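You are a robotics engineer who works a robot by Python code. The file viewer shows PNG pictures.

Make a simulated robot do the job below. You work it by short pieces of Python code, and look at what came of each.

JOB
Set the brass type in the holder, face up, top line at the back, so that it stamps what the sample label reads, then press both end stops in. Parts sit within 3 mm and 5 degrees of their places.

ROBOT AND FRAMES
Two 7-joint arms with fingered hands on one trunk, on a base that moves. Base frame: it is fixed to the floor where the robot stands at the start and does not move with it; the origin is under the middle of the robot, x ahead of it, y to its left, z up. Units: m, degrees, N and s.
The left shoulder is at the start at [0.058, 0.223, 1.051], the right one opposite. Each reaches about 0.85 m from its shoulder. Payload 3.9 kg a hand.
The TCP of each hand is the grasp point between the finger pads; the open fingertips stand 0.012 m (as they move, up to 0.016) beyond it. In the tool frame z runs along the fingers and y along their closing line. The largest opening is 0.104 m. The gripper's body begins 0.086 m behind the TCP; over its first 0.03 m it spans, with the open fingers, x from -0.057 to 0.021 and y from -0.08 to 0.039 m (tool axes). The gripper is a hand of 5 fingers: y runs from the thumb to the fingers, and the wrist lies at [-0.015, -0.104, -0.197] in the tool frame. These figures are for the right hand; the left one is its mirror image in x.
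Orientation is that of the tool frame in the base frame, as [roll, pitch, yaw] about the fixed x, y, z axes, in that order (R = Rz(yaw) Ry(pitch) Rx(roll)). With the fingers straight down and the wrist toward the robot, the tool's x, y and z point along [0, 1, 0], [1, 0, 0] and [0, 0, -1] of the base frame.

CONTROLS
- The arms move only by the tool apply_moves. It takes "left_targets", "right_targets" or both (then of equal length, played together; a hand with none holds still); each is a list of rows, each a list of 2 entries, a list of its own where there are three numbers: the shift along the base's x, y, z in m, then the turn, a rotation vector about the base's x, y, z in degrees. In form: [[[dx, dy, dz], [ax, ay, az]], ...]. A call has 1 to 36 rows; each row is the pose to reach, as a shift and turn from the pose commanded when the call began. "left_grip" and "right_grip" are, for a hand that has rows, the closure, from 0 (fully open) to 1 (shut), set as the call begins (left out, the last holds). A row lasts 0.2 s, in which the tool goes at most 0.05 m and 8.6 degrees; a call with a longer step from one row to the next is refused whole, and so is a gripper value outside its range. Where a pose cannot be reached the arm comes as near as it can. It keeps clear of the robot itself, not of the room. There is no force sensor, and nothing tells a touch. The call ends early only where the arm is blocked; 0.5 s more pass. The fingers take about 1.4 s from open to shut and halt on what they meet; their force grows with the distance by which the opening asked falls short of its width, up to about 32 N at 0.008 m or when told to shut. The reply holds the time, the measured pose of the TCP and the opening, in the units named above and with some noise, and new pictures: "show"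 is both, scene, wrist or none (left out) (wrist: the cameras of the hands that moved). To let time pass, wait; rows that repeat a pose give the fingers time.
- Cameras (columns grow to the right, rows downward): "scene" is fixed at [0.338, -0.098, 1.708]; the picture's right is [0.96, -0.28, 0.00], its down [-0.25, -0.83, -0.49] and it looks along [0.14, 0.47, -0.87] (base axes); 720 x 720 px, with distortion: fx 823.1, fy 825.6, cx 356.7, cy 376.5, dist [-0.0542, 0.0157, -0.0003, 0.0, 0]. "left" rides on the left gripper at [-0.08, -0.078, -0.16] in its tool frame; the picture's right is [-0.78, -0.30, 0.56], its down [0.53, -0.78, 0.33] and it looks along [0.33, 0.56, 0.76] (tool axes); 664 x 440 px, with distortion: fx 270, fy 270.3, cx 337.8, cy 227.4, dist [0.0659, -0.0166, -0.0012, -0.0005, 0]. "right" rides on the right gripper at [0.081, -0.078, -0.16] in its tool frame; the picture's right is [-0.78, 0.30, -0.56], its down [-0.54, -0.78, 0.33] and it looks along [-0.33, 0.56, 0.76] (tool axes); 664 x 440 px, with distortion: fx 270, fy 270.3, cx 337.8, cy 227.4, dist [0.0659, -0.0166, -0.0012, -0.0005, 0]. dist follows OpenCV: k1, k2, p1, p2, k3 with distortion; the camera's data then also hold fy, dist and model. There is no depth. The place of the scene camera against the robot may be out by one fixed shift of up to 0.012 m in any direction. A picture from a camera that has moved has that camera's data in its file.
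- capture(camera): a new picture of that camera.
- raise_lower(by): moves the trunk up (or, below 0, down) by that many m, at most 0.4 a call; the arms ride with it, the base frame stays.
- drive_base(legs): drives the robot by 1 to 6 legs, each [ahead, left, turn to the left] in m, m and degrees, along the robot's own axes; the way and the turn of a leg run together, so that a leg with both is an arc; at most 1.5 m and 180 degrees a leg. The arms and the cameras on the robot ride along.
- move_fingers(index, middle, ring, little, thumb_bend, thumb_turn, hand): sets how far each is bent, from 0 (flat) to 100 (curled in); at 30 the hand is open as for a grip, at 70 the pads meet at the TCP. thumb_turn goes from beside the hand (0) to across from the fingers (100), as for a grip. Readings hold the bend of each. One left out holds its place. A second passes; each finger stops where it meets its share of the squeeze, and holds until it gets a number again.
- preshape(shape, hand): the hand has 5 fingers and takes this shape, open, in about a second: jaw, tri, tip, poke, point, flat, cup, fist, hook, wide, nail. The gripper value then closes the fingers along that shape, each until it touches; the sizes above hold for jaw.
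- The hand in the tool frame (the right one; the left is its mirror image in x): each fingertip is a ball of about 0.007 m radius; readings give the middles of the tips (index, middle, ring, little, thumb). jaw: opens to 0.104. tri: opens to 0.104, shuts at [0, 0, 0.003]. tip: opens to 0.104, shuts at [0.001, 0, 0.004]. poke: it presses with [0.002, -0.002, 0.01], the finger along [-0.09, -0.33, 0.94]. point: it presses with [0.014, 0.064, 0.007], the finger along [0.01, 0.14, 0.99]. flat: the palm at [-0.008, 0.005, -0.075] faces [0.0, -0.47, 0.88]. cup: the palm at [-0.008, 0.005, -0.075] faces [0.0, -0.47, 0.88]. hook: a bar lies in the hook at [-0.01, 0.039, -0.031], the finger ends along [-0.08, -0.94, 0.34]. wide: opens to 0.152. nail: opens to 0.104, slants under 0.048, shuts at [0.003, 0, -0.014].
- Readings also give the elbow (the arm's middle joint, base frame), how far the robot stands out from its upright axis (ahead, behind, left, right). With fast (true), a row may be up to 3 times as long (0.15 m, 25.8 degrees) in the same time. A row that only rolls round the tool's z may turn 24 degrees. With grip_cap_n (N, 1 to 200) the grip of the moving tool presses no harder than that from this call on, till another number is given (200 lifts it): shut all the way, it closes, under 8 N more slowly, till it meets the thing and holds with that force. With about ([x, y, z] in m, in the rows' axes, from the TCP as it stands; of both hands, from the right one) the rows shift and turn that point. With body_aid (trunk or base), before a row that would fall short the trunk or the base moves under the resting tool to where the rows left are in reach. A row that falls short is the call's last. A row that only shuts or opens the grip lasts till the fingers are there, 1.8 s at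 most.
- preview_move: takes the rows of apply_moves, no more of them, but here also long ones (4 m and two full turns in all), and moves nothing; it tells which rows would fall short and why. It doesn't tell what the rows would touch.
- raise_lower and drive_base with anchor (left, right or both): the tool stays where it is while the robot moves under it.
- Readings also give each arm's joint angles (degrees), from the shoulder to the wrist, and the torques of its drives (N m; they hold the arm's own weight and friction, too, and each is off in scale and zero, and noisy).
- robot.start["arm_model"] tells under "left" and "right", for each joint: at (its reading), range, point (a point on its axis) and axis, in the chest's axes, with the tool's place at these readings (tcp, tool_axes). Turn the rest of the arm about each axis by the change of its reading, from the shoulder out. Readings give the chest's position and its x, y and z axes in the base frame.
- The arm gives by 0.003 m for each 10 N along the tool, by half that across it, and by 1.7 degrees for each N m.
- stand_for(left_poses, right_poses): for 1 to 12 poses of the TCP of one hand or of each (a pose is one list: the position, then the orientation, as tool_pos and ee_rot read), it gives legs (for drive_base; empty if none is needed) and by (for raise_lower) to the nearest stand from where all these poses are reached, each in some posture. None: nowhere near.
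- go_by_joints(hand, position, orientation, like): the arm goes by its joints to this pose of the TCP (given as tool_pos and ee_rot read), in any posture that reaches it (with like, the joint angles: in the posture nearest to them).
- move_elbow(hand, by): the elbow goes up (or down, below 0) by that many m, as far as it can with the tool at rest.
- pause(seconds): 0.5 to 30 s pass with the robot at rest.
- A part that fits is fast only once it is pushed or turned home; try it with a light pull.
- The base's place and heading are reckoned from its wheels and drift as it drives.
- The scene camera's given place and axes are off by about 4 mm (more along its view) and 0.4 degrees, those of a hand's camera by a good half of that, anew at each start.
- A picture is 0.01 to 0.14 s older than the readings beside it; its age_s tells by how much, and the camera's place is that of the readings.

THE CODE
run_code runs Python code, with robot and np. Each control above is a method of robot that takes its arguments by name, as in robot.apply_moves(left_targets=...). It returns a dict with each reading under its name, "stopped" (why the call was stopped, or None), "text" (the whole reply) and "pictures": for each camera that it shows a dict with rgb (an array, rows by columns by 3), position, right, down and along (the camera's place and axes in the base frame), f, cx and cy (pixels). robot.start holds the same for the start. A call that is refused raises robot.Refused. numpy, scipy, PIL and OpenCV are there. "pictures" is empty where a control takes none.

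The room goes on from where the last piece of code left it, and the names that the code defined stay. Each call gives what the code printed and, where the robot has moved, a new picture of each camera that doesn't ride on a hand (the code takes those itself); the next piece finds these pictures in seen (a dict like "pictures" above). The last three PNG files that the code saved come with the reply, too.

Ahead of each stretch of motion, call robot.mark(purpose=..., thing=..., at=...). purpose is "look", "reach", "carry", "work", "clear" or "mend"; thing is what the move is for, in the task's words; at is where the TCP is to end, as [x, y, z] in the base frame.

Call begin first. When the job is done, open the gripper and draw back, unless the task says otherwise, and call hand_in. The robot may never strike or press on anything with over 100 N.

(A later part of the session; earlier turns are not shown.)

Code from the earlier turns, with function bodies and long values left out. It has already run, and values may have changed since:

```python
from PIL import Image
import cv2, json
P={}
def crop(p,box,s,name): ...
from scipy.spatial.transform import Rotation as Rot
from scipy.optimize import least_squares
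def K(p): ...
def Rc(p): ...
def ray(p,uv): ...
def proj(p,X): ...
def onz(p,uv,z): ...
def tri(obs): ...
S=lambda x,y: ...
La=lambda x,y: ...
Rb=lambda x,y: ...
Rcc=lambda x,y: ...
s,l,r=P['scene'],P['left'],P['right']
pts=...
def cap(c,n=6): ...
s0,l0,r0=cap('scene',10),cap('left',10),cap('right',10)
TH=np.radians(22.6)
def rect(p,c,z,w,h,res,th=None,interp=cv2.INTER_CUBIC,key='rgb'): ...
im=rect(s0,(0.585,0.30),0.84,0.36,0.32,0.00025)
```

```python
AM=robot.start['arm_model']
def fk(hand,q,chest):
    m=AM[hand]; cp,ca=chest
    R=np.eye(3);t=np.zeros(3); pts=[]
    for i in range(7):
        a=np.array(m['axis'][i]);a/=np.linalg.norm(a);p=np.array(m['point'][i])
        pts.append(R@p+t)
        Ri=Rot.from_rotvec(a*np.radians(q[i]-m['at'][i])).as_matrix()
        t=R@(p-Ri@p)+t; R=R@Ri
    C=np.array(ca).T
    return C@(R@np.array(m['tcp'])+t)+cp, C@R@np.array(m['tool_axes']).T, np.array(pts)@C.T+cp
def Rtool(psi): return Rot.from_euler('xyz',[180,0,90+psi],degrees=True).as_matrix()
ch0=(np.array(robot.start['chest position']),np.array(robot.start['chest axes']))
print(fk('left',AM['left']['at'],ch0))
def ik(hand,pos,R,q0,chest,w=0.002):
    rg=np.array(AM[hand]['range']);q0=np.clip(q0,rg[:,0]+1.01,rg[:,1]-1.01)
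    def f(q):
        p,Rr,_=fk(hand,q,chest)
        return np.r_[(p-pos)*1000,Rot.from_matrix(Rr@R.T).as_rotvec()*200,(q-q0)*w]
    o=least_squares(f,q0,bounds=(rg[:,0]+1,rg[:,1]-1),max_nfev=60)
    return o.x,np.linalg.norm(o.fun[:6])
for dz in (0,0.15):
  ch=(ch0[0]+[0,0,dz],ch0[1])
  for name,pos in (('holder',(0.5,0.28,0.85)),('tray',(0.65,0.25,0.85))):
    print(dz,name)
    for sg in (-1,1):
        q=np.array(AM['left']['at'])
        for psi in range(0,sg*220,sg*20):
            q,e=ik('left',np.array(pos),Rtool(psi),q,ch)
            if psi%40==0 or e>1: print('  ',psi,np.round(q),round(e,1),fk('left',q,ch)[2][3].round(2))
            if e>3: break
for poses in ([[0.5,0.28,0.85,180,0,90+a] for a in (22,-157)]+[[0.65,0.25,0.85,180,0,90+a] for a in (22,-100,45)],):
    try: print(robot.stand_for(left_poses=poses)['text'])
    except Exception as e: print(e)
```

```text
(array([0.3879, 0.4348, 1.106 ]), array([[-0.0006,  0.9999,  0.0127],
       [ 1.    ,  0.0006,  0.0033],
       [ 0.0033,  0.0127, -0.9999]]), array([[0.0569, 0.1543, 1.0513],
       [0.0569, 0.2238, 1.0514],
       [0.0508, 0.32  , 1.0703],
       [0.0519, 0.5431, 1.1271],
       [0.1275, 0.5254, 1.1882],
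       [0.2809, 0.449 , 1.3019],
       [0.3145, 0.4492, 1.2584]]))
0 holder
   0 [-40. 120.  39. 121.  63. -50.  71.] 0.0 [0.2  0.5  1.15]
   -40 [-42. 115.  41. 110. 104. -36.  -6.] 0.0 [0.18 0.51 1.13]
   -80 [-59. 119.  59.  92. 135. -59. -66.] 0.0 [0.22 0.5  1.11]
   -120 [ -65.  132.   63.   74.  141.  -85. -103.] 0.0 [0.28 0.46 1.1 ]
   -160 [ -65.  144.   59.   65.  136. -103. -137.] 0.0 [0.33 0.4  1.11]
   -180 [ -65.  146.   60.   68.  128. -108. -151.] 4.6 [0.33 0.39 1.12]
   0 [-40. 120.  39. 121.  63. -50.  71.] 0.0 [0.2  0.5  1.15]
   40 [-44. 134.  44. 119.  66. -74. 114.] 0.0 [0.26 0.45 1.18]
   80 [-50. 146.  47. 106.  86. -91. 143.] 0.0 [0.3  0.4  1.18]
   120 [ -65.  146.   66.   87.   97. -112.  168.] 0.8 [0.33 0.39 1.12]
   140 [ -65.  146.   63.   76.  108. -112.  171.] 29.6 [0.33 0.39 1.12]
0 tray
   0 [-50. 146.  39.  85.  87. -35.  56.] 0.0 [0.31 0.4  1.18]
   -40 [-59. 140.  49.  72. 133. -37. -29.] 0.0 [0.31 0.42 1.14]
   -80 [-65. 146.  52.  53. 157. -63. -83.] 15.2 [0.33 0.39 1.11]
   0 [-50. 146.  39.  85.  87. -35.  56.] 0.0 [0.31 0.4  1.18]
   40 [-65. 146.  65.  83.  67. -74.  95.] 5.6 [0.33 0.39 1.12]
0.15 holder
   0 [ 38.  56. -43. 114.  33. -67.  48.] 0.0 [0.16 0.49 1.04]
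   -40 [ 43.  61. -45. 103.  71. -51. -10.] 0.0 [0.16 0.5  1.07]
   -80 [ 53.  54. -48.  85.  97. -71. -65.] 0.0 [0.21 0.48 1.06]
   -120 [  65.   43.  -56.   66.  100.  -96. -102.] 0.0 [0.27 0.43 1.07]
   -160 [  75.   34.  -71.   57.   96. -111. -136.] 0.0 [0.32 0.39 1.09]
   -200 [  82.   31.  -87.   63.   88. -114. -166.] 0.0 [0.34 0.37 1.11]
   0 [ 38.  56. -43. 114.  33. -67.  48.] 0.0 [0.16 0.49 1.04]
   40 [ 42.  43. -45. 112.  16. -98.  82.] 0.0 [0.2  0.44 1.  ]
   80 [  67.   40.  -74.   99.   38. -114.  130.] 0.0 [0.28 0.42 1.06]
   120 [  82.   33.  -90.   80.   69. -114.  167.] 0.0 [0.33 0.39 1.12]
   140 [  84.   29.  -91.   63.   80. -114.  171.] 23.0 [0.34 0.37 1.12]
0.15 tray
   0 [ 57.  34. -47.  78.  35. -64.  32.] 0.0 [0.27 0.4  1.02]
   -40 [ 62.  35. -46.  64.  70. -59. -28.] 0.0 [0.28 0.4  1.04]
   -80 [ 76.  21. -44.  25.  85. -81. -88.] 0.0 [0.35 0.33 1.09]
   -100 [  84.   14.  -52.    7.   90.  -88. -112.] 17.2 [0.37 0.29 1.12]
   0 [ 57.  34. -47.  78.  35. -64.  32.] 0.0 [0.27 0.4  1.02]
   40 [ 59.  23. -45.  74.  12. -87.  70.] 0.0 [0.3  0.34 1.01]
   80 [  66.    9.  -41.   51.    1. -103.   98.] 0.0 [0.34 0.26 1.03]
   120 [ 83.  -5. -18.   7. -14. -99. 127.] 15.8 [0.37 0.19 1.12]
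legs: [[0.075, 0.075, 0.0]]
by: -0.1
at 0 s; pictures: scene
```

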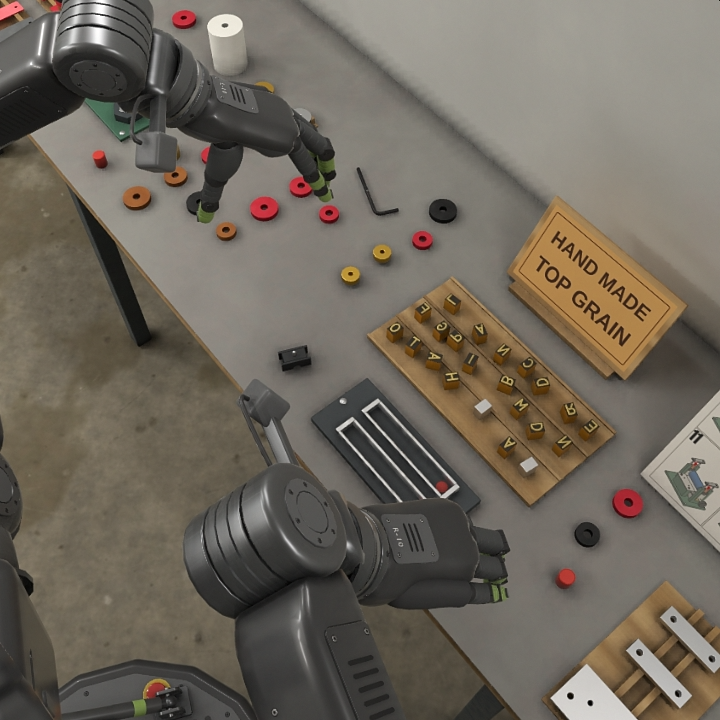

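```python
eb=np.array([np.cos(TH),np.sin(TH),0]); er=np.array([np.sin(TH),-np.cos(TH),0])
def px2w(x,y,z=0.84): return np.array([0.585,0.30,z])+er*(x-719.5)*.00025+eb*(639.5-y)*.00025
def ub(X): X=np.array(X); return np.stack([X[...,:2]@er[:2],X[...,:2]@eb[:2]],-1)
def W(u,b,z): return er*u+eb*b+np.array([0,0,z])
raw={'L':(232,257,-83),'A1':(454,271,-115),'N1':(614,263,4),'C':(748,222,0),'D1':(868,245,-35),'R':(1054,246,-120),'E':(1178,235,0),'F':(180,410,0),'G':(322,411,0),'P':(411,392,-87),'I':(552,424,22),'B':(753,370,-60),'M':(888,411,0),'D2':(1020,436,145),'N2':(1155,392,0),'O':(179,597,0),'T':(299,580,12),'A2':(429,556,-55),'H':(566,566,-35),'S1':(779,556,0),'A3':(996,602,180),'S2':(1132,599,-5)}
for k,v in raw.items(): print(k,ub(px2w(*v[:2])),v[2])
print('holder',ub(px2w(453,972)),ub(px2w(990,972)),ub(px2w(453,1127)))
print('stops',ub([0.6239,0.0759,0]),ub([0.2219,0.8335,0]))
print('table edge',ub(onz(s0,(240,388),0.82)),ub(onz(s0,(520,715),0.82)))
print('legs',ub(onz(s0,(140,343),0.0)), 'base rim',[onz(s0,(150,660),z) for z in (0.2,0.3,0.4)])
print('label',[ (ub(X),X[2],e) for X,e in [tri([(s0,(556,197)),(l0,(310,149))]),tri([(s0,(687,307)),(l0,(375,58))]),tri([(s0,(625,378)),(l0,(414,100)),(r0,(228,69))]),tri([(s0,(607,378)),(r0,(215,73))])]])
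print(fk('right',AM['right']['at'],ch0)[0])
import time
def chest_at(u,b,head,dz):
    Rz=Rot.from_euler('z',head,degrees=True).as_matrix(); o=W(u,b,0)
    return (o+Rz@(ch0[0]+[0.012,0,dz]),(Rz@ch0[1].T).T)
rg=np.array(AM['left']['range'])
def best(pos,psi,ch,q0):
    R=Rtool(psi+22.6); mid=rg.mean(1); half=(rg[:,1]-rg[:,0])/2
    def f(q):
        p,Rr,_=fk('left',q,ch)
        return np.r_[(p-pos)*1000,Rot.from_matrix(Rr@R.T).as_rotvec()*200,((q-mid)/half)**5*1.0]
    o=least_squares(f,q0,max_nfev=40)
    return o.x,np.linalg.norm(o.fun[:6]),np.min(half-abs(o.x-mid))
tests=[('A1',px2w(454,271,.85),-115,[60,35,-45,50,85,-75,-80]),('R',px2w(1054,246,.85),-120,[60,35,-45,50,85,-75,-80]),('E',px2w(1178,235,.85),0,[50,40,-45,80,30,-65,50]),
('fl',px2w(480,1127,.85),0,[38,56,-43,114,33,-67,60]),('flup',px2w(480,1127,.90),0,[38,56,-43,114,33,-67,60]),('b180',px2w(560,972,.85),-180,[75,34,-71,57,96,-105,-136]),('I',px2w(552,424,.85),22,[50,40,-45,80,30,-65,70])]
t=time.time()
for (u,b,head,dz) in [(0,0.1,0,.1),(0,0.13,0,.1),(0,0.13,22.6,.1),(0.05,0.16,22.6,.1),(0,0.16,22.6,.1),(-0.05,0.16,22.6,.1),(0.0,0.2,22.6,.1),(0.0,0.2,22.6,.0),(0.0,0.2,22.6,.2),(0.1,0.2,22.6,.1)]:
    ch=chest_at(u,b,head,dz); out=[]
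    for n,pos,psi,q0 in tests:
        q,e,m=best(pos,psi,ch,np.array(q0,float)); out.append(f'{n}:{m:.0f}/{e:.0f}(el{q[3]:.0f})')
    print((u,b,head,dz),ub(fk('left',q,ch)[2][1]),' '.join(out))
print(time.time()-t)
```

```text
L [-0.174  0.751] -83
A1 [-0.1185  0.7475] -115
N1 [-0.0785  0.7495] 4
C [-0.045   0.7597] 0
D1 [-0.015  0.754] -35
R [0.0315 0.7537] -120
E [0.0625 0.7565] 0
F [-0.187   0.7127] 0
G [-0.1515  0.7125] 0
P [-0.1293  0.7172] -87
I [-0.094   0.7092] 22
B [-0.0438  0.7227] -60
M [-0.01    0.7125] 0
D2 [0.023  0.7062] 145
N2 [0.0567 0.7172] 0
O [-0.1873  0.666 ] 0
T [-0.1573  0.6702] 12
A2 [-0.1248  0.6762] -55
H [-0.0905  0.6737] -35
S1 [-0.0373  0.6762] 0
A3 [0.017  0.6647] 180
S2 [0.051  0.6655] -5
holder [-0.1188  0.5722] [0.0155 0.5722] [-0.1188  0.5335]
stops [0.1697 0.6052] [-0.6842  0.5252]
table edge [-0.2495  0.4696] [0.2391 0.4726]
legs [-0.941   0.5307] base rim [array([0.0641, 0.2728, 0.2   ]), array([0.0822, 0.2483, 0.3   ]), array([0.1004, 0.2237, 0.4   ])]
label [(array([-0.1674,  0.9098]), np.float64(0.9234156944671386), [array([-0.3,  2. ]), array([-1.2, -0.2])]), (array([0.0449, 0.9082]), np.float64(0.9232517294201159), [array([-0.8,  2.2]), array([-1.3, -0.3])]), (array([0.0433, 0.8451]), np.float64(0.826163195191485), [array([0.4, 1.4]), array([0.5, 0.5]), array([-0.5, -1.7])]), (array([0.0255, 0.8374]), np.float64(0.8103336862782187), [array([0.2, 1.3]), array([-0.6, -1. ])])]
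[0.4188 0.0628 1.0676]
(0, 0.1, 0, 0.1) [-0.1801  0.2496] A1:31/0(el60) R:32/0(el47) E:33/0(el90) fl:-4/0(el148) flup:-8/0(el152) b180:24/0(el96) I:24/0(el111)
(0, 0.13, 0, 0.1) [-0.1801  0.2796] A1:34/0(el71) R:35/0(el61) E:34/0(el97) fl:-9/0(el153) flup:-13/0(el157) b180:26/0(el103) I:17/0(el118)
(0, 0.13, 22.6, 0.1) [-0.2238  0.1989] A1:26/0(el33) R:5/14(el7) E:26/0(el70) fl:7/0(el137) flup:4/0(el140) b180:21/0(el79) I:25/0(el97)
(0.05, 0.16, 22.6, 0.1) [-0.1738  0.2289] A1:28/0(el51) R:28/0(el36) E:30/0(el86) fl:-1/0(el145) flup:-4/0(el148) b180:23/0(el91) I:25/0(el107)
(0, 0.16, 22.6, 0.1) [-0.2238  0.2289] A1:30/0(el51) R:19/0(el25) E:29/0(el79) fl:2/0(el142) flup:-1/0(el145) b180:24/0(el88) I:17/0(el104)
(-0.05, 0.16, 22.6, 0.1) [-0.2738  0.2289] A1:32/0(el49) R:6/5(el8) E:20/0(el69) fl:7/0(el137) flup:4/0(el140) b180:24/0(el83) I:28/0(el98)
(0.0, 0.2, 22.6, 0.1) [-0.2238  0.2689] A1:34/0(el67) R:30/0(el51) E:30/0(el88) fl:-4/0(el148) flup:-8/0(el152) b180:26/0(el98) I:22/0(el112)
(0.0, 0.2, 22.6, 0.0) [-0.2238  0.2688] A1:29/0(el71) R:30/0(el55) E:31/0(el91) fl:-9/0(el153) flup:-8/0(el152) b180:22/0(el101) I:28/0(el115)
(0.0, 0.2, 22.6, 0.2) [-0.2238  0.2689] A1:37/0(el56) R:23/0(el36) E:29/0(el79) fl:9/0(el135) flup:2/0(el142) b180:29/0(el89) I:22/0(el103)
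(0.1, 0.2, 22.6, 0.1) [-0.1238  0.2689] A1:30/0(el65) R:33/0(el60) E:32/0(el101) fl:-8/0(el152) flup:-13/0(el157) b180:24/0(el103) I:24/0(el118)
17.097283840179443
at 0 s; pictures: none, as the robot has not moved
```

```python
print('wall foot',onz(r0,(385,360),0.0),onz(r0,(395,435),0.0),ub(onz(r0,(385,360),0.0)),ub(onz(r0,(395,435),0.0)),'leg',ub(onz(r0,(207,303),0.0)))
def smooth(n): 
    t=np.arange(1,n+1)/n; return t*t*(3-2*t)*0.6+0.4*t
rows=[[list(np.array([-0.14,-0.33,-0.13])*a),[0,0,0]] for a in smooth(11)]
print(robot.preview_move(right_targets=rows)['text'])
```

```text
wall foot [ 0.6966 -0.936   0.    ] [ 0.4055 -1.0813  0.    ] [1.1318 0.2834] [ 1.1542 -0.0412] leg [0.2028 0.5373]
right hand would fall short: row 7, 8, 9, 10, 11 (row 7: joint 4 at its end (1 is at the shoulder); short by 0.023 m and 0.0 degrees; the last pose is in reach with the trunk moved by -0.15 m; with body_aid the robot looks for a place from which the rows are in reach)
right fingertips at the last pose, as now bent (base frame): [[0.349, -0.261, 0.929], [0.35, -0.278, 0.928], [0.35, -0.295, 0.932], [0.348, -0.31, 0.951], [0.232, -0.267, 0.93]]
at 0 s; pictures: scene
```

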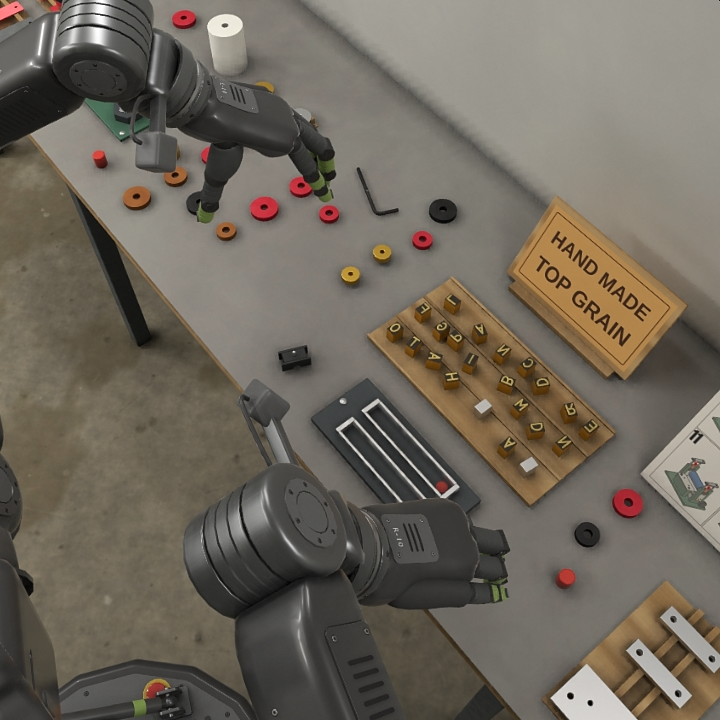

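```python
rows=[[list(np.array([-0.02,-0.36,-0.11])*a),[0,0,0]] for a in smooth(11)]
pv=robot.preview_move(right_targets=rows)['text']; print(pv)
if 'fall short: row' not in pv:
    robot.mark(purpose='clear',thing='idle right hand out of the way of the holder',at=[0.413,-0.297,0.953])
    st=robot.apply_moves(right_targets=rows); print(st['text'])
    s1=cap('scene',12)
    Image.fromarray(rect(s1,W(-0.05,0.553,0),0.83,0.22,0.11,0.00015)).save('a.png')
```

```text
every row is in reach
right fingertips at the last pose, as now bent (base frame): [[0.469, -0.291, 0.949], [0.47, -0.308, 0.948], [0.47, -0.325, 0.952], [0.468, -0.34, 0.971], [0.352, -0.297, 0.95]]
time_s: 3.5
left_tool_pos: [0.4024, 0.4367, 1.1008]
left_ee_rot: [180.0, 0.0, 90.0]
left_width: 0.1038
left_shape: jaw
left_bend: [30.0, 30.0, 30.0, 30.0, 30.0, 97.0]
left_fingertips: [[-0.0061, 0.0578, 0.0023], [0.0111, 0.0587, 0.0038], [0.0281, 0.0601, 0.0006], [0.0435, 0.0575, -0.0192], [0.0001, -0.0593, 0.0022]]
left_joint angles: [27.6, 101.7, 22.4, 107.4, 101.1, -88.9, 21.4]
left_joint torques: [5.9, 8.93, 6.16, -1.8, -0.5, 0.65, 0.12]
left_elbow: [0.0501, 0.5434, 1.1259]
right_tool_pos: [0.4139, -0.2953, 0.9496]
right_ee_rot: [-179.8, 0.2, 90.0]
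right_width: 0.1032
right_shape: jaw
right_bend: [30.0, 30.0, 30.0, 30.0, 30.0, 97.0]
right_fingertips: [[0.0062, 0.0578, 0.0033], [-0.0103, 0.0592, 0.0038], [-0.0282, 0.0593, 0.0002], [-0.0434, 0.0574, -0.0187], [0.0003, -0.0589, 0.0021]]
right_joint angles: [117.0, 81.6, -84.2, 136.2, -102.4, 82.4, -124.8]
right_joint torques: [6.46, -2.82, 4.08, -0.73, -0.28, -0.37, 0.05]
right_elbow: [0.1219, -0.5425, 1.071]
right joints allow a turn about the tool's z of: [310.0, -30.0]
trunk travel left (down, up): [-0.175, 0.216]
robot x, y, heading: [-0.0015, -0.0023, -0.1]
stands out: [0.49, 0.418, 0.612, 0.611]
chest position: [0.031, 0.0017, 1.0563]
chest axes: [[0.9839, -0.0001, -0.1789], [0.0, 1.0, -0.0004], [0.1789, 0.0004, 0.9839]]
at 3 s; pictures: scene, a.png
```

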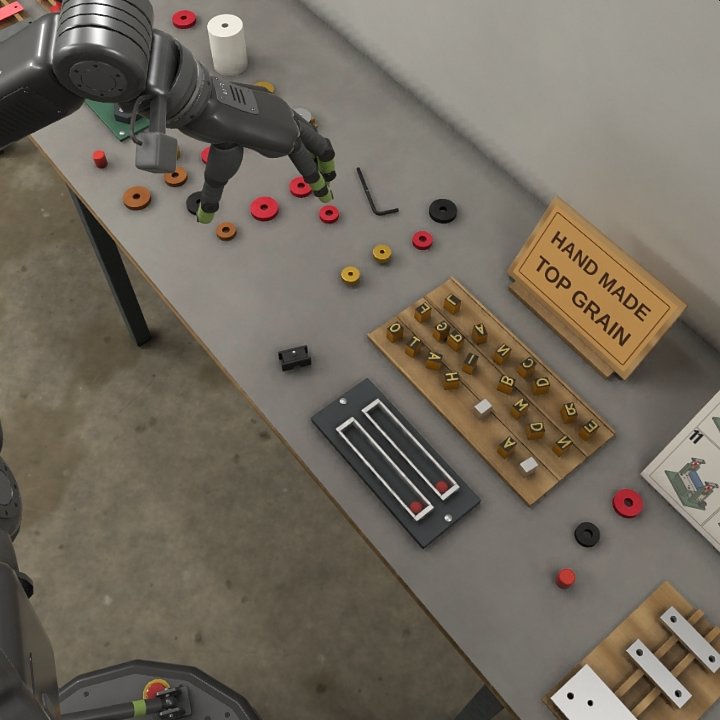

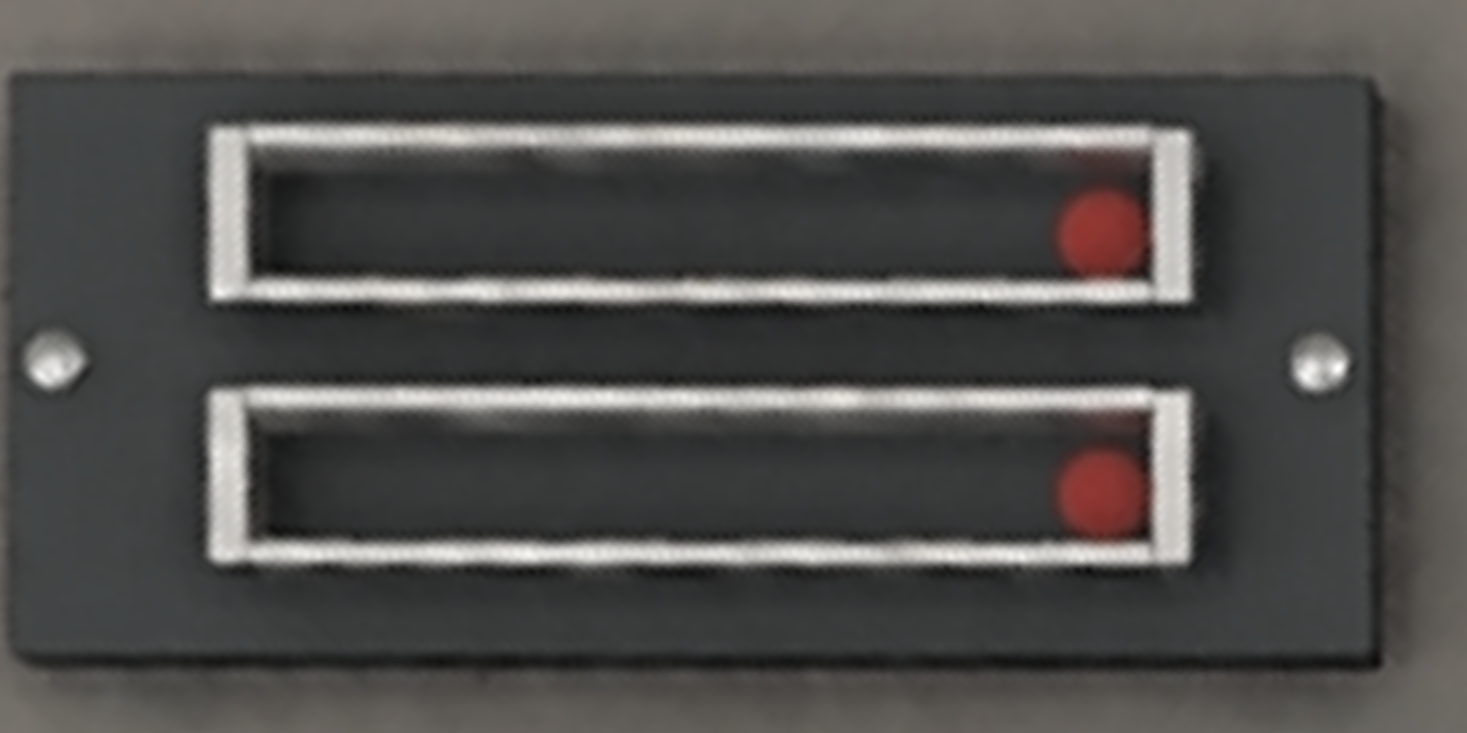

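```python
robot.mark(purpose='reach',thing='brass type in the tray (take the working stand)',at=[0.50,0.54,1.10])
st=robot.raise_lower(by=0.19,anchor='left'); print(st['text'])
```

```text
time_s: 7.1
left_tool_pos: [0.4023, 0.4368, 1.1001]
left_ee_rot: [-179.9, 0.0, 90.1]
left_width: 0.1038
left_shape: jaw
left_bend: [30.0, 30.0, 30.0, 30.0, 30.0, 97.0]
left_fingertips: [[-0.0061, 0.0578, 0.0023], [0.0111, 0.0587, 0.0038], [0.0281, 0.0601, 0.0006], [0.0435, 0.0575, -0.0192], [0.0001, -0.0593, 0.0022]]
left_joint angles: [3.2, 70.5, 22.0, 118.4, 69.0, -85.6, 19.9]
left_joint torques: [8.33, 10.02, 6.34, 0.21, -0.33, 0.58, 0.09]
left_elbow: [0.034, 0.5333, 1.1472]
right_tool_pos: [0.4106, -0.2959, 1.1422]
right_ee_rot: [-179.8, 0.3, 90.0]
right_width: 0.1032
right_shape: jaw
right_bend: [30.0, 30.0, 30.0, 30.0, 30.0, 97.0]
right_fingertips: [[0.0062, 0.0578, 0.0033], [-0.0103, 0.0592, 0.0038], [-0.0282, 0.0593, 0.0002], [-0.0434, 0.0574, -0.0187], [0.0003, -0.0589, 0.0021]]
right_joint angles: [78.1, 74.4, -56.0, 128.7, -108.4, 86.4, -129.0]
right_joint torques: [7.53, 1.73, 4.03, -0.33, -0.25, -0.39, -0.02]
right_elbow: [0.114, -0.533, 1.2351]
trunk travel left (down, up): [-0.365, 0.026]
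robot x, y, heading: [-0.0015, -0.0023, -0.1]
stands out: [0.488, 0.318, 0.607, 0.607]
chest position: [-0.0155, 0.0002, 1.2495]
chest axes: [[0.9999, 0.0, -0.0152], [0.0, 1.0, -0.0004], [0.0152, 0.0004, 0.9999]]
at 7 s; pictures: scene
```

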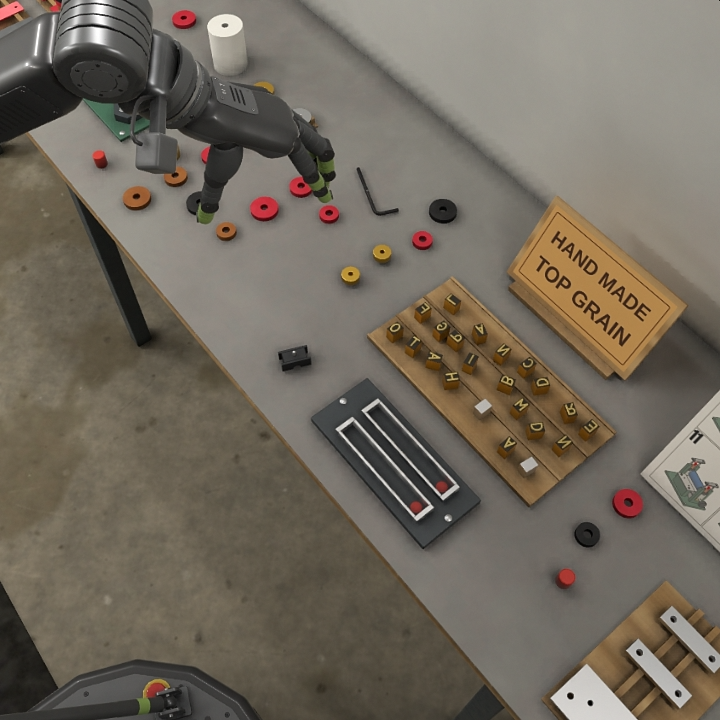

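```python
ch1=(np.array(st['chest position']),np.array(st['chest axes']))
p_,R_,pts_=fk('left',st['left_joint angles'],ch1); print(p_-st['left_tool_pos'],pts_[3]-st['left_elbow'],Rot.from_matrix(R_).as_euler('xyz',degrees=True),pts_[1])
p_,R_,pts_=fk('right',st['right_joint angles'],ch1); print(p_-st['right_tool_pos'],pts_[3]-st['right_elbow'])
tests=[('A1',px2w(454,271,.84),-115,[60,35,-45,50,85,-75,-80]),('R',px2w(1054,246,.84),-120,[60,35,-45,50,85,-75,-80]),('E',px2w(1178,235,.84),0,[50,40,-45,80,30,-65,50]),
('fl',px2w(480,1127,.84),0,[38,56,-43,114,33,-67,60]),('flup',px2w(480,1127,.89),0,[38,56,-43,114,33,-67,60]),('b180',px2w(560,972,.84),-180,[75,34,-71,57,96,-105,-136]),('A3',px2w(996,602,.84),-180,[75,34,-71,57,96,-105,-136]),('I',px2w(552,424,.84),22,[50,40,-45,80,30,-65,70]),
('far',W(-.684,.525,.84),45,[50,60,-45,80,30,-65,70])]
for dx,dy in [(0.13,0.09),(0.15,0.09),(0.15,0.06),(0.15,0.12),(0.17,0.09),(0.17,0.06),(0.19,0.05)]:
    ch=(ch1[0]+[dx+0.01,dy,0],ch1[1]); out=[]
    for n,pos,psi,q0 in tests:
        q,e,m=best(pos,psi,ch,np.array(q0,float)); out.append(f'{n}:{m:.0f}/{e:.0f}(el{q[3]:.0f})')
    print((dx,dy),ub([dx,dy,0]),ub(fk('left',q,ch)[2][1]),' '.join(out))
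```

```text
[-0.012  -0.0029  0.003 ] [ 0.0016 -0.0009 -0.0007] [179.3034  -0.2365  90.181 ] [0.0118 0.2209 1.2471]
[-0.0108 -0.003   0.001 ] [ 0.0021 -0.0032 -0.0003]
(0.13, 0.09) [-0.0331  0.1546] [-0.2287  0.2596] A1:37/0(el51) R:24/0(el26) E:42/0(el75) fl:11/0(el133) flup:4/0(el140) b180:30/0(el85) A3:20/0(el37) I:28/0(el100) far:26/0(el88)
(0.15, 0.09) [-0.0254  0.1731] [-0.221  0.278] A1:39/0(el59) R:39/0(el41) E:40/0(el81) fl:8/0(el136) flup:1/0(el143) b180:31/0(el90) A3:22/0(el48) I:25/0(el104) far:21/0(el88)
(0.15, 0.06) [0.0023 0.1615] [-0.1933  0.2665] A1:37/0(el55) R:37/0(el39) E:41/0(el82) fl:8/0(el136) flup:1/0(el143) b180:30/0(el90) A3:22/0(el49) I:31/0(el104) far:20/0(el81)
(0.15, 0.12) [-0.0531  0.1846] [-0.2487  0.2896] A1:41/0(el63) R:40/0(el42) E:39/0(el79) fl:9/0(el135) flup:2/0(el142) b180:32/0(el90) A3:23/0(el47) I:23/0(el104) far:22/0(el96)
(0.17, 0.09) [-0.0178  0.1915] [-0.2133  0.2965] A1:40/0(el66) R:41/0(el51) E:39/0(el86) fl:6/0(el138) flup:-2/0(el146) b180:33/0(el95) A3:25/0(el57) I:24/0(el108) far:18/0(el88)
(0.17, 0.06) [0.0099 0.18  ] [-0.1856  0.285 ] A1:38/0(el62) R:39/0(el49) E:40/0(el88) fl:5/0(el139) flup:-2/0(el146) b180:31/0(el94) A3:24/0(el58) I:27/0(el108) far:17/0(el80)
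(0.19, 0.05) [0.0269 0.1946] [-0.1687  0.2996] A1:39/0(el67) R:40/0(el57) E:39/0(el93) fl:3/0(el141) flup:-5/0(el149) b180:32/0(el99) A3:26/0(el65) I:27/0(el112) far:13/0(el77)
at 7 s; pictures: none, as the robot has not moved
```

```python
st=robot.drive_base(legs=[[0.14,0.11,0]]); print(st['text'])
print({k:v for k,v in st['pictures']['scene'].items() if k!='rgb'})
l1=cap('left',8); Image.fromarray(l1['rgb']).resize((1328,880),Image.BICUBIC).save('a.png')
```

```text
time_s: 9.2
left_tool_pos: [0.5434, 0.5445, 1.0986]
left_ee_rot: [179.9, -0.1, 89.8]
left_width: 0.1037
left_shape: jaw
left_bend: [30.0, 30.0, 30.0, 30.0, 30.0, 97.0]
left_fingertips: [[-0.0061, 0.0578, 0.0023], [0.0111, 0.0587, 0.0038], [0.0281, 0.0601, 0.0006], [0.0435, 0.0575, -0.0192], [0.0001, -0.0593, 0.0022]]
left_joint angles: [6.7, 72.3, 16.3, 116.2, 69.4, -83.4, 20.3]
left_joint torques: [7.59, 9.08, 7.28, 0.53, -0.58, 0.6, 0.03]
left_elbow: [0.1824, 0.6469, 1.1569]
right_tool_pos: [0.5503, -0.1872, 1.1405]
right_ee_rot: [-179.9, 0.2, 89.8]
right_width: 0.1036
right_shape: jaw
right_bend: [30.0, 30.0, 30.0, 30.0, 30.0, 97.0]
right_fingertips: [[0.0062, 0.0578, 0.0033], [-0.0103, 0.0592, 0.0038], [-0.0282, 0.0593, 0.0002], [-0.0434, 0.0574, -0.0187], [0.0003, -0.0589, 0.0021]]
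right_joint angles: [77.9, 72.7, -56.7, 126.3, -109.2, 86.4, -130.0]
right_joint torques: [7.4, 1.66, 4.26, 0.06, -0.36, -0.47, 0.1]
right_elbow: [0.2633, -0.4228, 1.2364]
trunk travel left (down, up): [-0.362, 0.029]
robot x, y, heading: [0.1419, 0.1119, -0.1]
stands out: [0.487, 0.325, 0.61, 0.603]
chest position: [0.1125, 0.111, 1.2479]
chest axes: [[1.0, -0.0034, -0.0043], [0.0034, 1.0, -0.0007], [0.0043, 0.0007, 1.0]]
{'position': array([ 0.338, -0.098,  1.708]), 'right': array([ 0.9594, -0.282 ,  0.    ]), 'down': array([-0.2453, -0.8343, -0.4938]), 'along': array([ 0.1393,  0.4738, -0.8696]), 'f': 823.1, 'cx': 356.7, 'cy': 376.5, 'fy': 825.6, 'dist': array([-0.0542,  0.0157, -0.0003,  0.    ,  0.    ]), 'model': 'radial', 'age_s': 0.04}
at 9 s; pictures: scene, a.png
```

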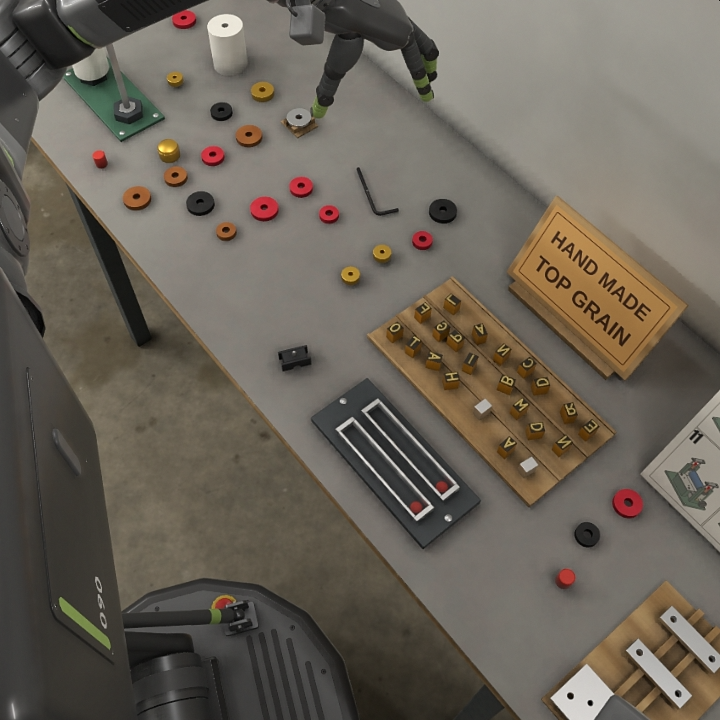

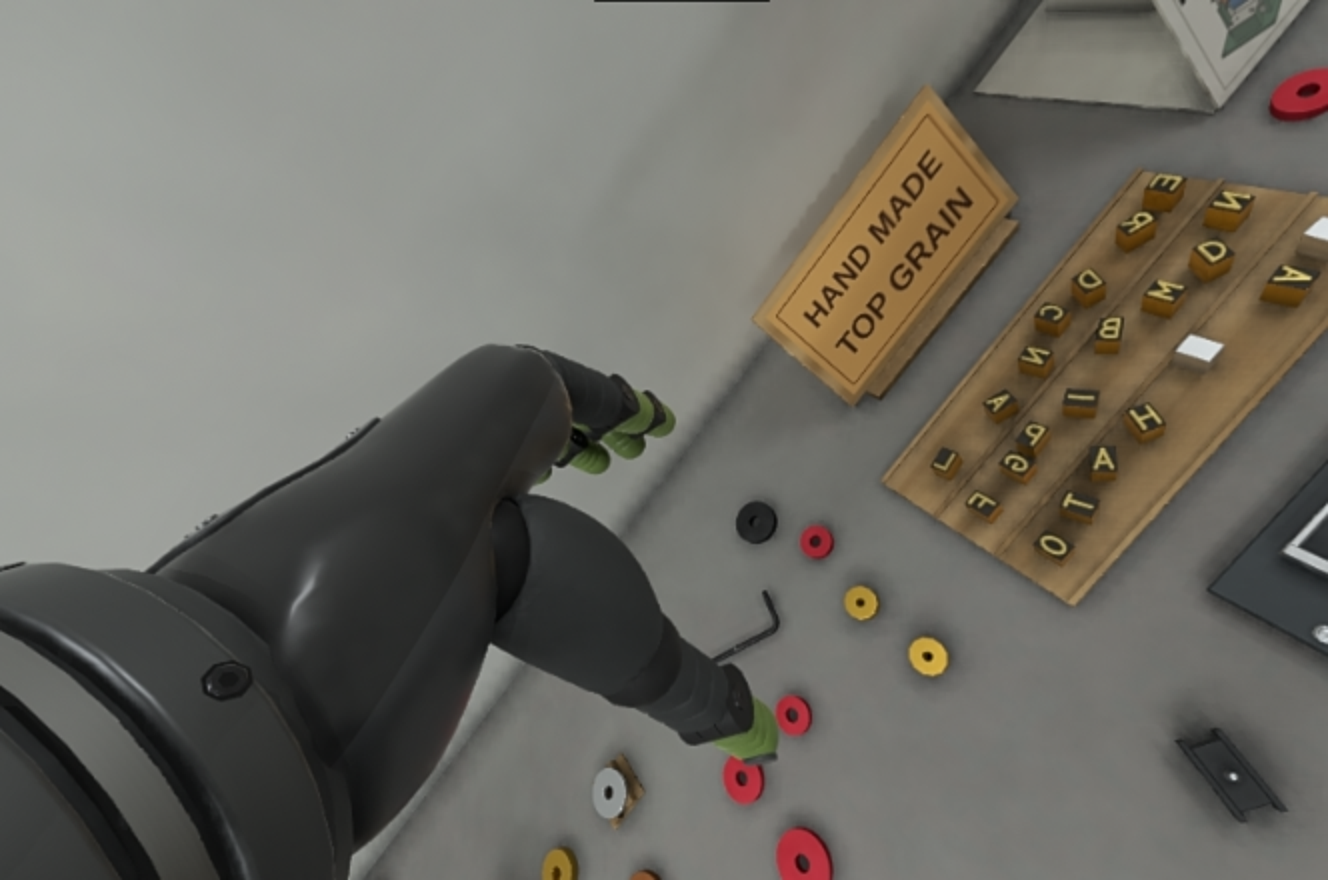

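```python
from scipy.spatial.transform import Slerp
PSI0=22.6
def pose(st):
    return np.array(st['left_tool_pos']),Rot.from_euler('xyz',st['left_ee_rot'],degrees=True).as_matrix()
def brief(st):
    p,R=pose(st); e=st['left_ee_rot']
    print('t',st['time_s'],'stopped',st['stopped'],'ub',ub(p),'z',p[2],'rot',e,'psi',round((e[2]-90-PSI0+180)%360-180,2),'w',st['left_width'],'q',st['left_joint angles'],'chest',st['chest position'])
robot.mark(purpose='reach',thing='brass type E',at=list(px2w(1178,235,0.835)))
st=robot.preshape(shape='tip',hand='left'); print(st['text'])
r=robot.capture(camera='left'); print(r.keys()); print(r['text'])
```

```text
time_s: 10.1
left_tool_pos: [0.5434, 0.5448, 1.0982]
left_ee_rot: [179.9, -0.1, 89.9]
left_width: 0.0983
left_shape: tip
left_bend: [31.0, 92.0, 94.0, 93.0, 30.0, 97.0]
left_fingertips: [[-0.0008, 0.0578, 0.0021], [0.0095, -0.0044, -0.0461], [0.0254, -0.0072, -0.0549], [0.0372, -0.009, -0.0573], [0.0001, -0.0593, 0.0022]]
left_joint angles: [6.6, 72.3, 16.4, 116.3, 69.4, -83.4, 20.3]
left_joint torques: [8.82, 9.7, 6.38, 0.67, -0.43, 0.64, 0.1]
left_elbow: [0.1808, 0.6438, 1.1565]
right_tool_pos: [0.5504, -0.1868, 1.1405]
right_ee_rot: [-179.9, 0.2, 89.8]
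right_width: 0.1036
right_shape: jaw
right_bend: [30.0, 30.0, 30.0, 30.0, 30.0, 97.0]
right_fingertips: [[0.0062, 0.0578, 0.0033], [-0.0103, 0.0592, 0.0038], [-0.0282, 0.0593, 0.0002], [-0.0434, 0.0574, -0.0187], [0.0003, -0.0589, 0.0021]]
right_joint angles: [77.9, 72.7, -56.7, 126.3, -109.2, 86.4, -130.0]
right_joint torques: [7.31, 2.28, 4.01, -0.38, -0.35, -0.51, -0.01]
right_elbow: [0.2633, -0.4228, 1.2364]
trunk travel left (down, up): [-0.362, 0.029]
robot x, y, heading: [0.1418, 0.1118, -0.1]
stands out: [0.487, 0.325, 0.61, 0.603]
chest position: [0.1127, 0.1114, 1.2478]
chest axes: [[1.0, -0.0033, -0.0045], [0.0033, 1.0, -0.001], [0.0045, 0.001, 1.0]]
dict_keys(['stopped', 'text', 'taken', 'pictures'])
taken
at 10 s; pictures: scene
```

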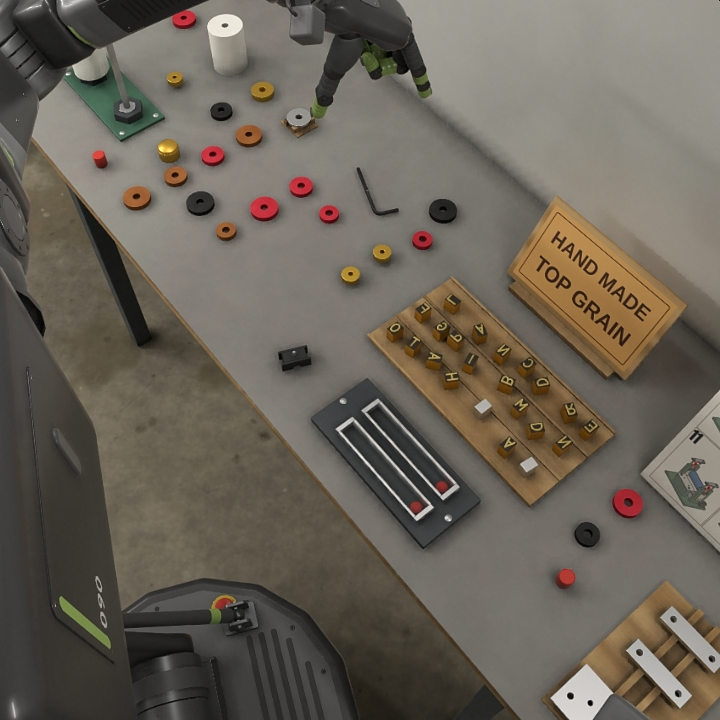

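```python
def Rt(psi): return Rtool(psi+PSI0)
def psi_of(R): 
    y=R[:,1]; return (np.degrees(np.arctan2(y[1],y[0]))-PSI0+180)%360-180
G={'st':st,'cmd':pose(st)}
LOG=[]
def mkpath(p0,R0,wps,vmax=0.04,wmax=8.0,acc=0.016,blend=0.012):
    # wps: list of (pos,R,turn_hint or None,vlimit); returns list of (pos,R)
    P_=[p0];Rs=[R0];V=[]
    dp=[];dR=[];dv=[]
    for w in wps:
        p,R=np.array(w[0],float),w[1]; v=w[2] if len(w)>2 and w[2] else vmax
        rv=Rot.from_matrix(R@Rs[-1].T).as_rotvec()
        L=max(np.linalg.norm(p-P_[-1]),np.degrees(np.linalg.norm(rv))*vmax/wmax,1e-5)
        n=max(int(L/0.0005),1)
        for i in range(n):
            a=i/n; dp.append(P_[-1]+(p-P_[-1])*a); dR.append(Rot.from_rotvec(rv*a).as_matrix()@Rs[-1]); dv.append(v)
        P_.append(p);Rs.append(R)
    dp.append(P_[-1]);dR.append(Rs[-1]);dv.append(dv[-1]); dp=np.array(dp);dR=np.array(dR);dv=np.array(dv)
    N=len(dp); k=int(blend/0.0005); sp=dp.copy(); sR=dR.copy()
    for i in range(N):
        m=min(k,i//2,(N-1-i)//2)
        if m>0:
            sp[i]=dp[i-m:i+m+1].mean(0); u_,_,vt=np.linalg.svd(dR[i-m:i+m+1].mean(0)); sR[i]=u_@vt
    ang=np.degrees(Rot.from_matrix(sR[1:]@sR[:-1].transpose(0,2,1)).magnitude())
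    ds=np.maximum(np.maximum(np.linalg.norm(np.diff(sp,axis=0),axis=1),ang*vmax/wmax),1e-7)
    v=dv.copy(); v[0]=min(v[0],0.003); v[-1]=min(v[-1],0.002)
    for i in range(1,N): v[i]=min(v[i],np.sqrt(v[i-1]**2+2*acc*ds[i-1]))
    for i in range(N-2,-1,-1): v[i]=min(v[i],np.sqrt(v[i+1]**2+2*acc*ds[i]))
    t=np.r_[0,np.cumsum(ds/((v[1:]+v[:-1])/2))]; n=max(int(np.ceil(t[-1])),1)
    out=[]
    for tt in np.arange(1,n+1)/n*t[-1]:
        x=np.interp(tt,t,np.arange(N)); i=min(int(x),N-2); a=x-i
        u_,_,vt=np.linalg.svd(sR[i]*(1-a)+sR[i+1]*a)
        out.append((sp[i]*(1-a)+sp[i+1]*a,u_@vt))
    return out
def torows(path,p0,R0): return [[[float(x) for x in p-p0],[float(x) for x in Rot.from_matrix(R@R0.T).as_rotvec(degrees=True)]] for p,R in path]
def move(wps,grip=None,rebase=True,capn=None,pre=0,check=True,dry=False,**kw):
    p0,R0=pose(G['st']) if rebase else G['cmd']
    path=[(p0,R0)]*pre+mkpath(p0,R0,wps,**kw); rows=torows(path,p0,R0)
    assert len(rows)<=36,len(rows)
    if check or dry:
        pv=robot.preview_move(left_targets=rows)['text']
        if dry: print(len(rows),pv); return
        if not pv.startswith('every row is in reach'): raise RuntimeError(pv)
    a={}
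    if grip is not None: a['left_grip']=grip
    if capn is not None: a['grip_cap_n']=capn
    st=robot.apply_moves(left_targets=rows,**a)
    G['st']=st; G['cmd']=path[-1]; LOG.append(st)
    print(len(rows),'rows; err mm',((pose(st)[0]-path[-1][0])*1000).round(1),'deg',Rot.from_matrix(pose(st)[1]@path[-1][1].T).as_rotvec(degrees=True).round(2),end=' | '); brief(st)
    if st['stopped']: raise RuntimeError(st['text'])
    return st
VIEWS=[]
def look(n=6,name=None):
    p=cap('left',n); p['st']=G['st']; p['name']=name; VIEWS.append(p); return p
l1['st']=None; l1['name']='l1'; VIEWS.append(l1)
st=move([(W(-0.10,0.68,0.935),Rt(0))],grip=0.73)
print(st['left_fingertips'],st['left_bend'])
l2=look(8,'way'); Image.fromarray(l2['rgb']).resize((1328,880),Image.BICUBIC).save('a.png')
p,R=pose(st); print(R.T@(l2['position']-p),Rc(l2)@R)
```

```text
9 rows; err mm [-0.2  1.5 -0.7] deg [ 0.05  0.13 -0.2 ] | t 13.0 stopped None ub [-0.1014  0.6804] z 0.9343 rot [-179.9, -0.1, 112.4] psi -0.2 w 0.0275 q [27.8, 39.7, -34.5, 119.6, 17.3, -97.9, 61.8] chest [0.1139, 0.1104, 1.2474]
[[0.0003, 0.0215, 0.0032], [0.0093, -0.0042, -0.0462], [0.0251, -0.0067, -0.055], [0.0368, -0.0081, -0.0623], [-0.0005, -0.0219, 0.0031]] [59.0, 93.0, 95.0, 96.0, 59.0, 100.0]
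[-0.0779 -0.079  -0.1605] [[-0.776  -0.2972  0.5563]
 [ 0.5351 -0.7771  0.3314]
 [ 0.3338  0.5548  0.7621]]
at 13 s; pictures: scene, a.png
```

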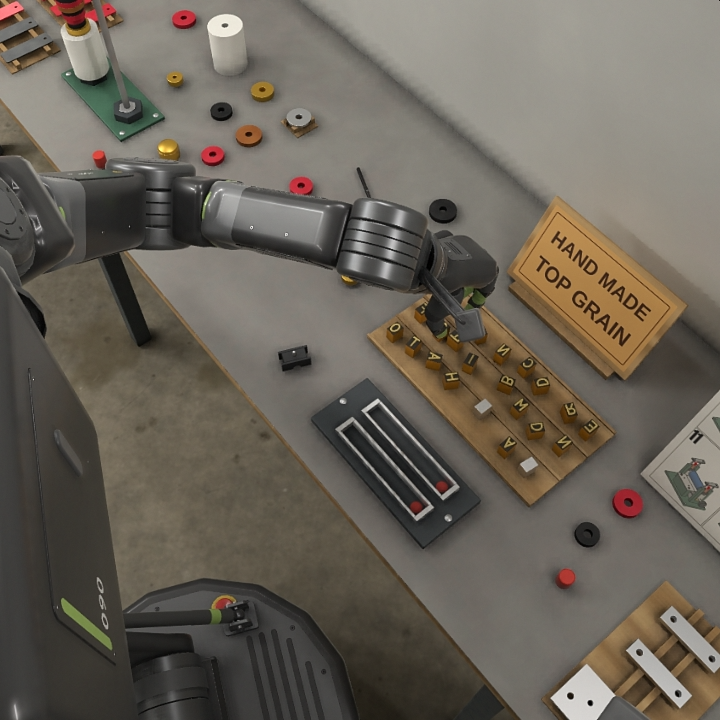

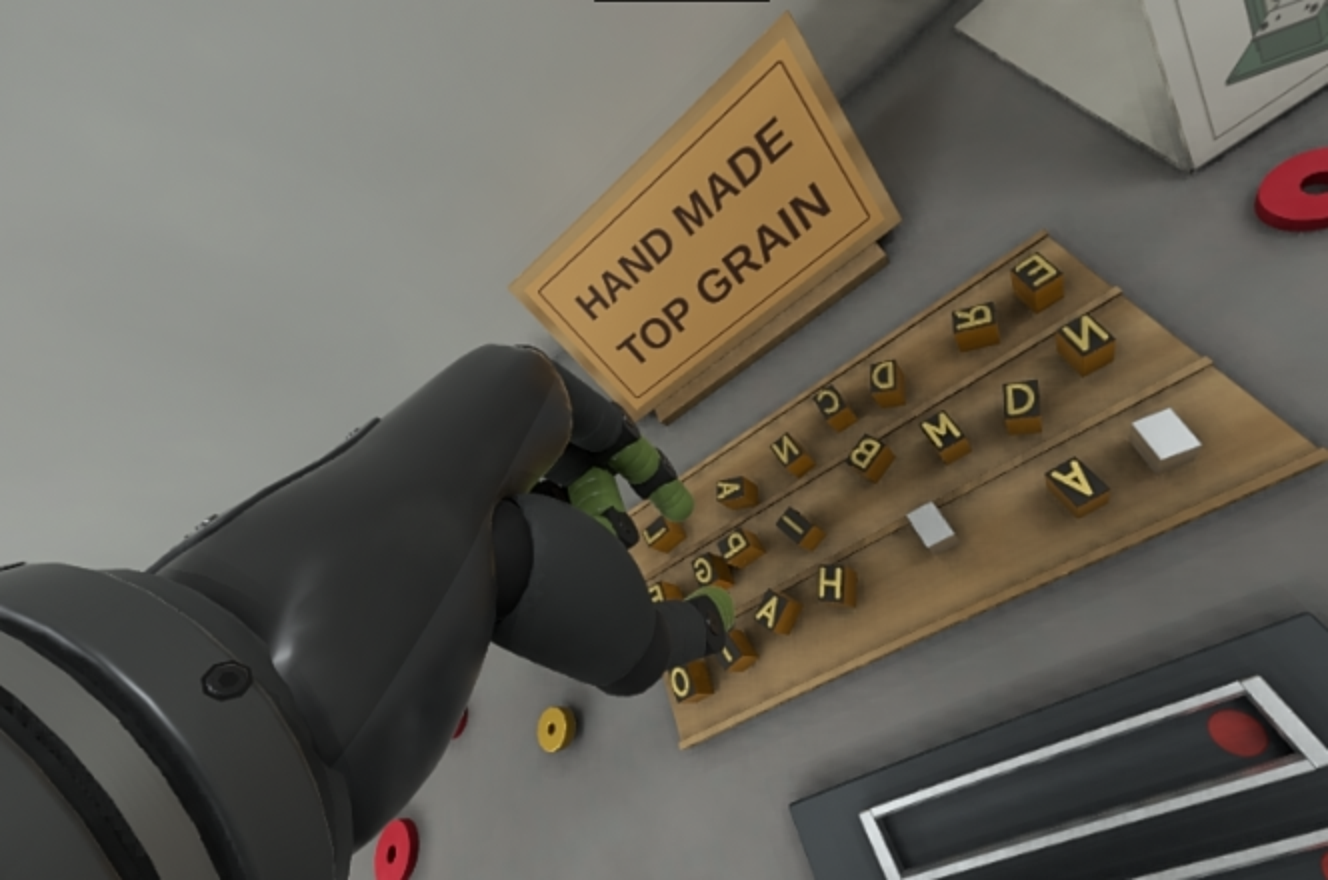

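```python
print(tri([(s1,S(955,858)),(l2,(1166/2-.5,433/2-.5))]),tri([(l1,(1199/2-.5,349/2-.5)),(l2,(930/2-.5,524/2-.5))]))
print(np.array([robot.capture(camera='left')['pictures']['left']['position'] for _ in range(5)]))
st=move([(W(0.0625,0.7565,0.872),Rt(0))])
print(st['left_fingertips'],st['left_bend'])
l3=look(8,'overE'); Image.fromarray(l3['rgb']).resize((1328,880),Image.BICUBIC).save('a.png')
p,R=pose(st); print(R.T@(l3['position']-p),Rc(l3)@R)
crop(l3,(290,210,410,330),9,'b.png')
```

```text
(array([0.635 , 0.2093, 0.8398]), [array([ 1.2, -0.5]), array([0.6, 2. ])]) (array([0.6159, 0.2932, 0.8288]), [array([-0., -0.]), array([0., 0.])])
[[0.5462 0.2528 1.0948]
 [0.5462 0.2528 1.0948]
 [0.5462 0.2528 1.0948]
 [0.5462 0.2528 1.0948]
 [0.5462 0.2528 1.0948]]
7 rows; err mm [-2.5  0.2  4.3] deg [-0.08  0.18  0.3 ] | t 14.9 stopped None ub [0.0614 0.7542] z 0.8763 rot [-179.8, 0.0, 112.9] psi 0.3 w 0.0275 q [43.2, 13.2, -45.2, 79.1, 5.4, -85.2, 61.3] chest [0.1146, 0.1102, 1.2474]
[[0.0003, 0.0215, 0.0032], [0.0093, -0.0042, -0.0462], [0.0251, -0.0067, -0.055], [0.0368, -0.0081, -0.0623], [-0.0005, -0.0219, 0.0031]] [59.0, 93.0, 95.0, 96.0, 59.0, 100.0]
[-0.0795 -0.077  -0.1598] [[-0.7755 -0.296   0.5576]
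 [ 0.5357 -0.776   0.3331]
 [ 0.3341  0.557   0.7603]]
at 15 s; pictures: scene, a.png, b.png
```

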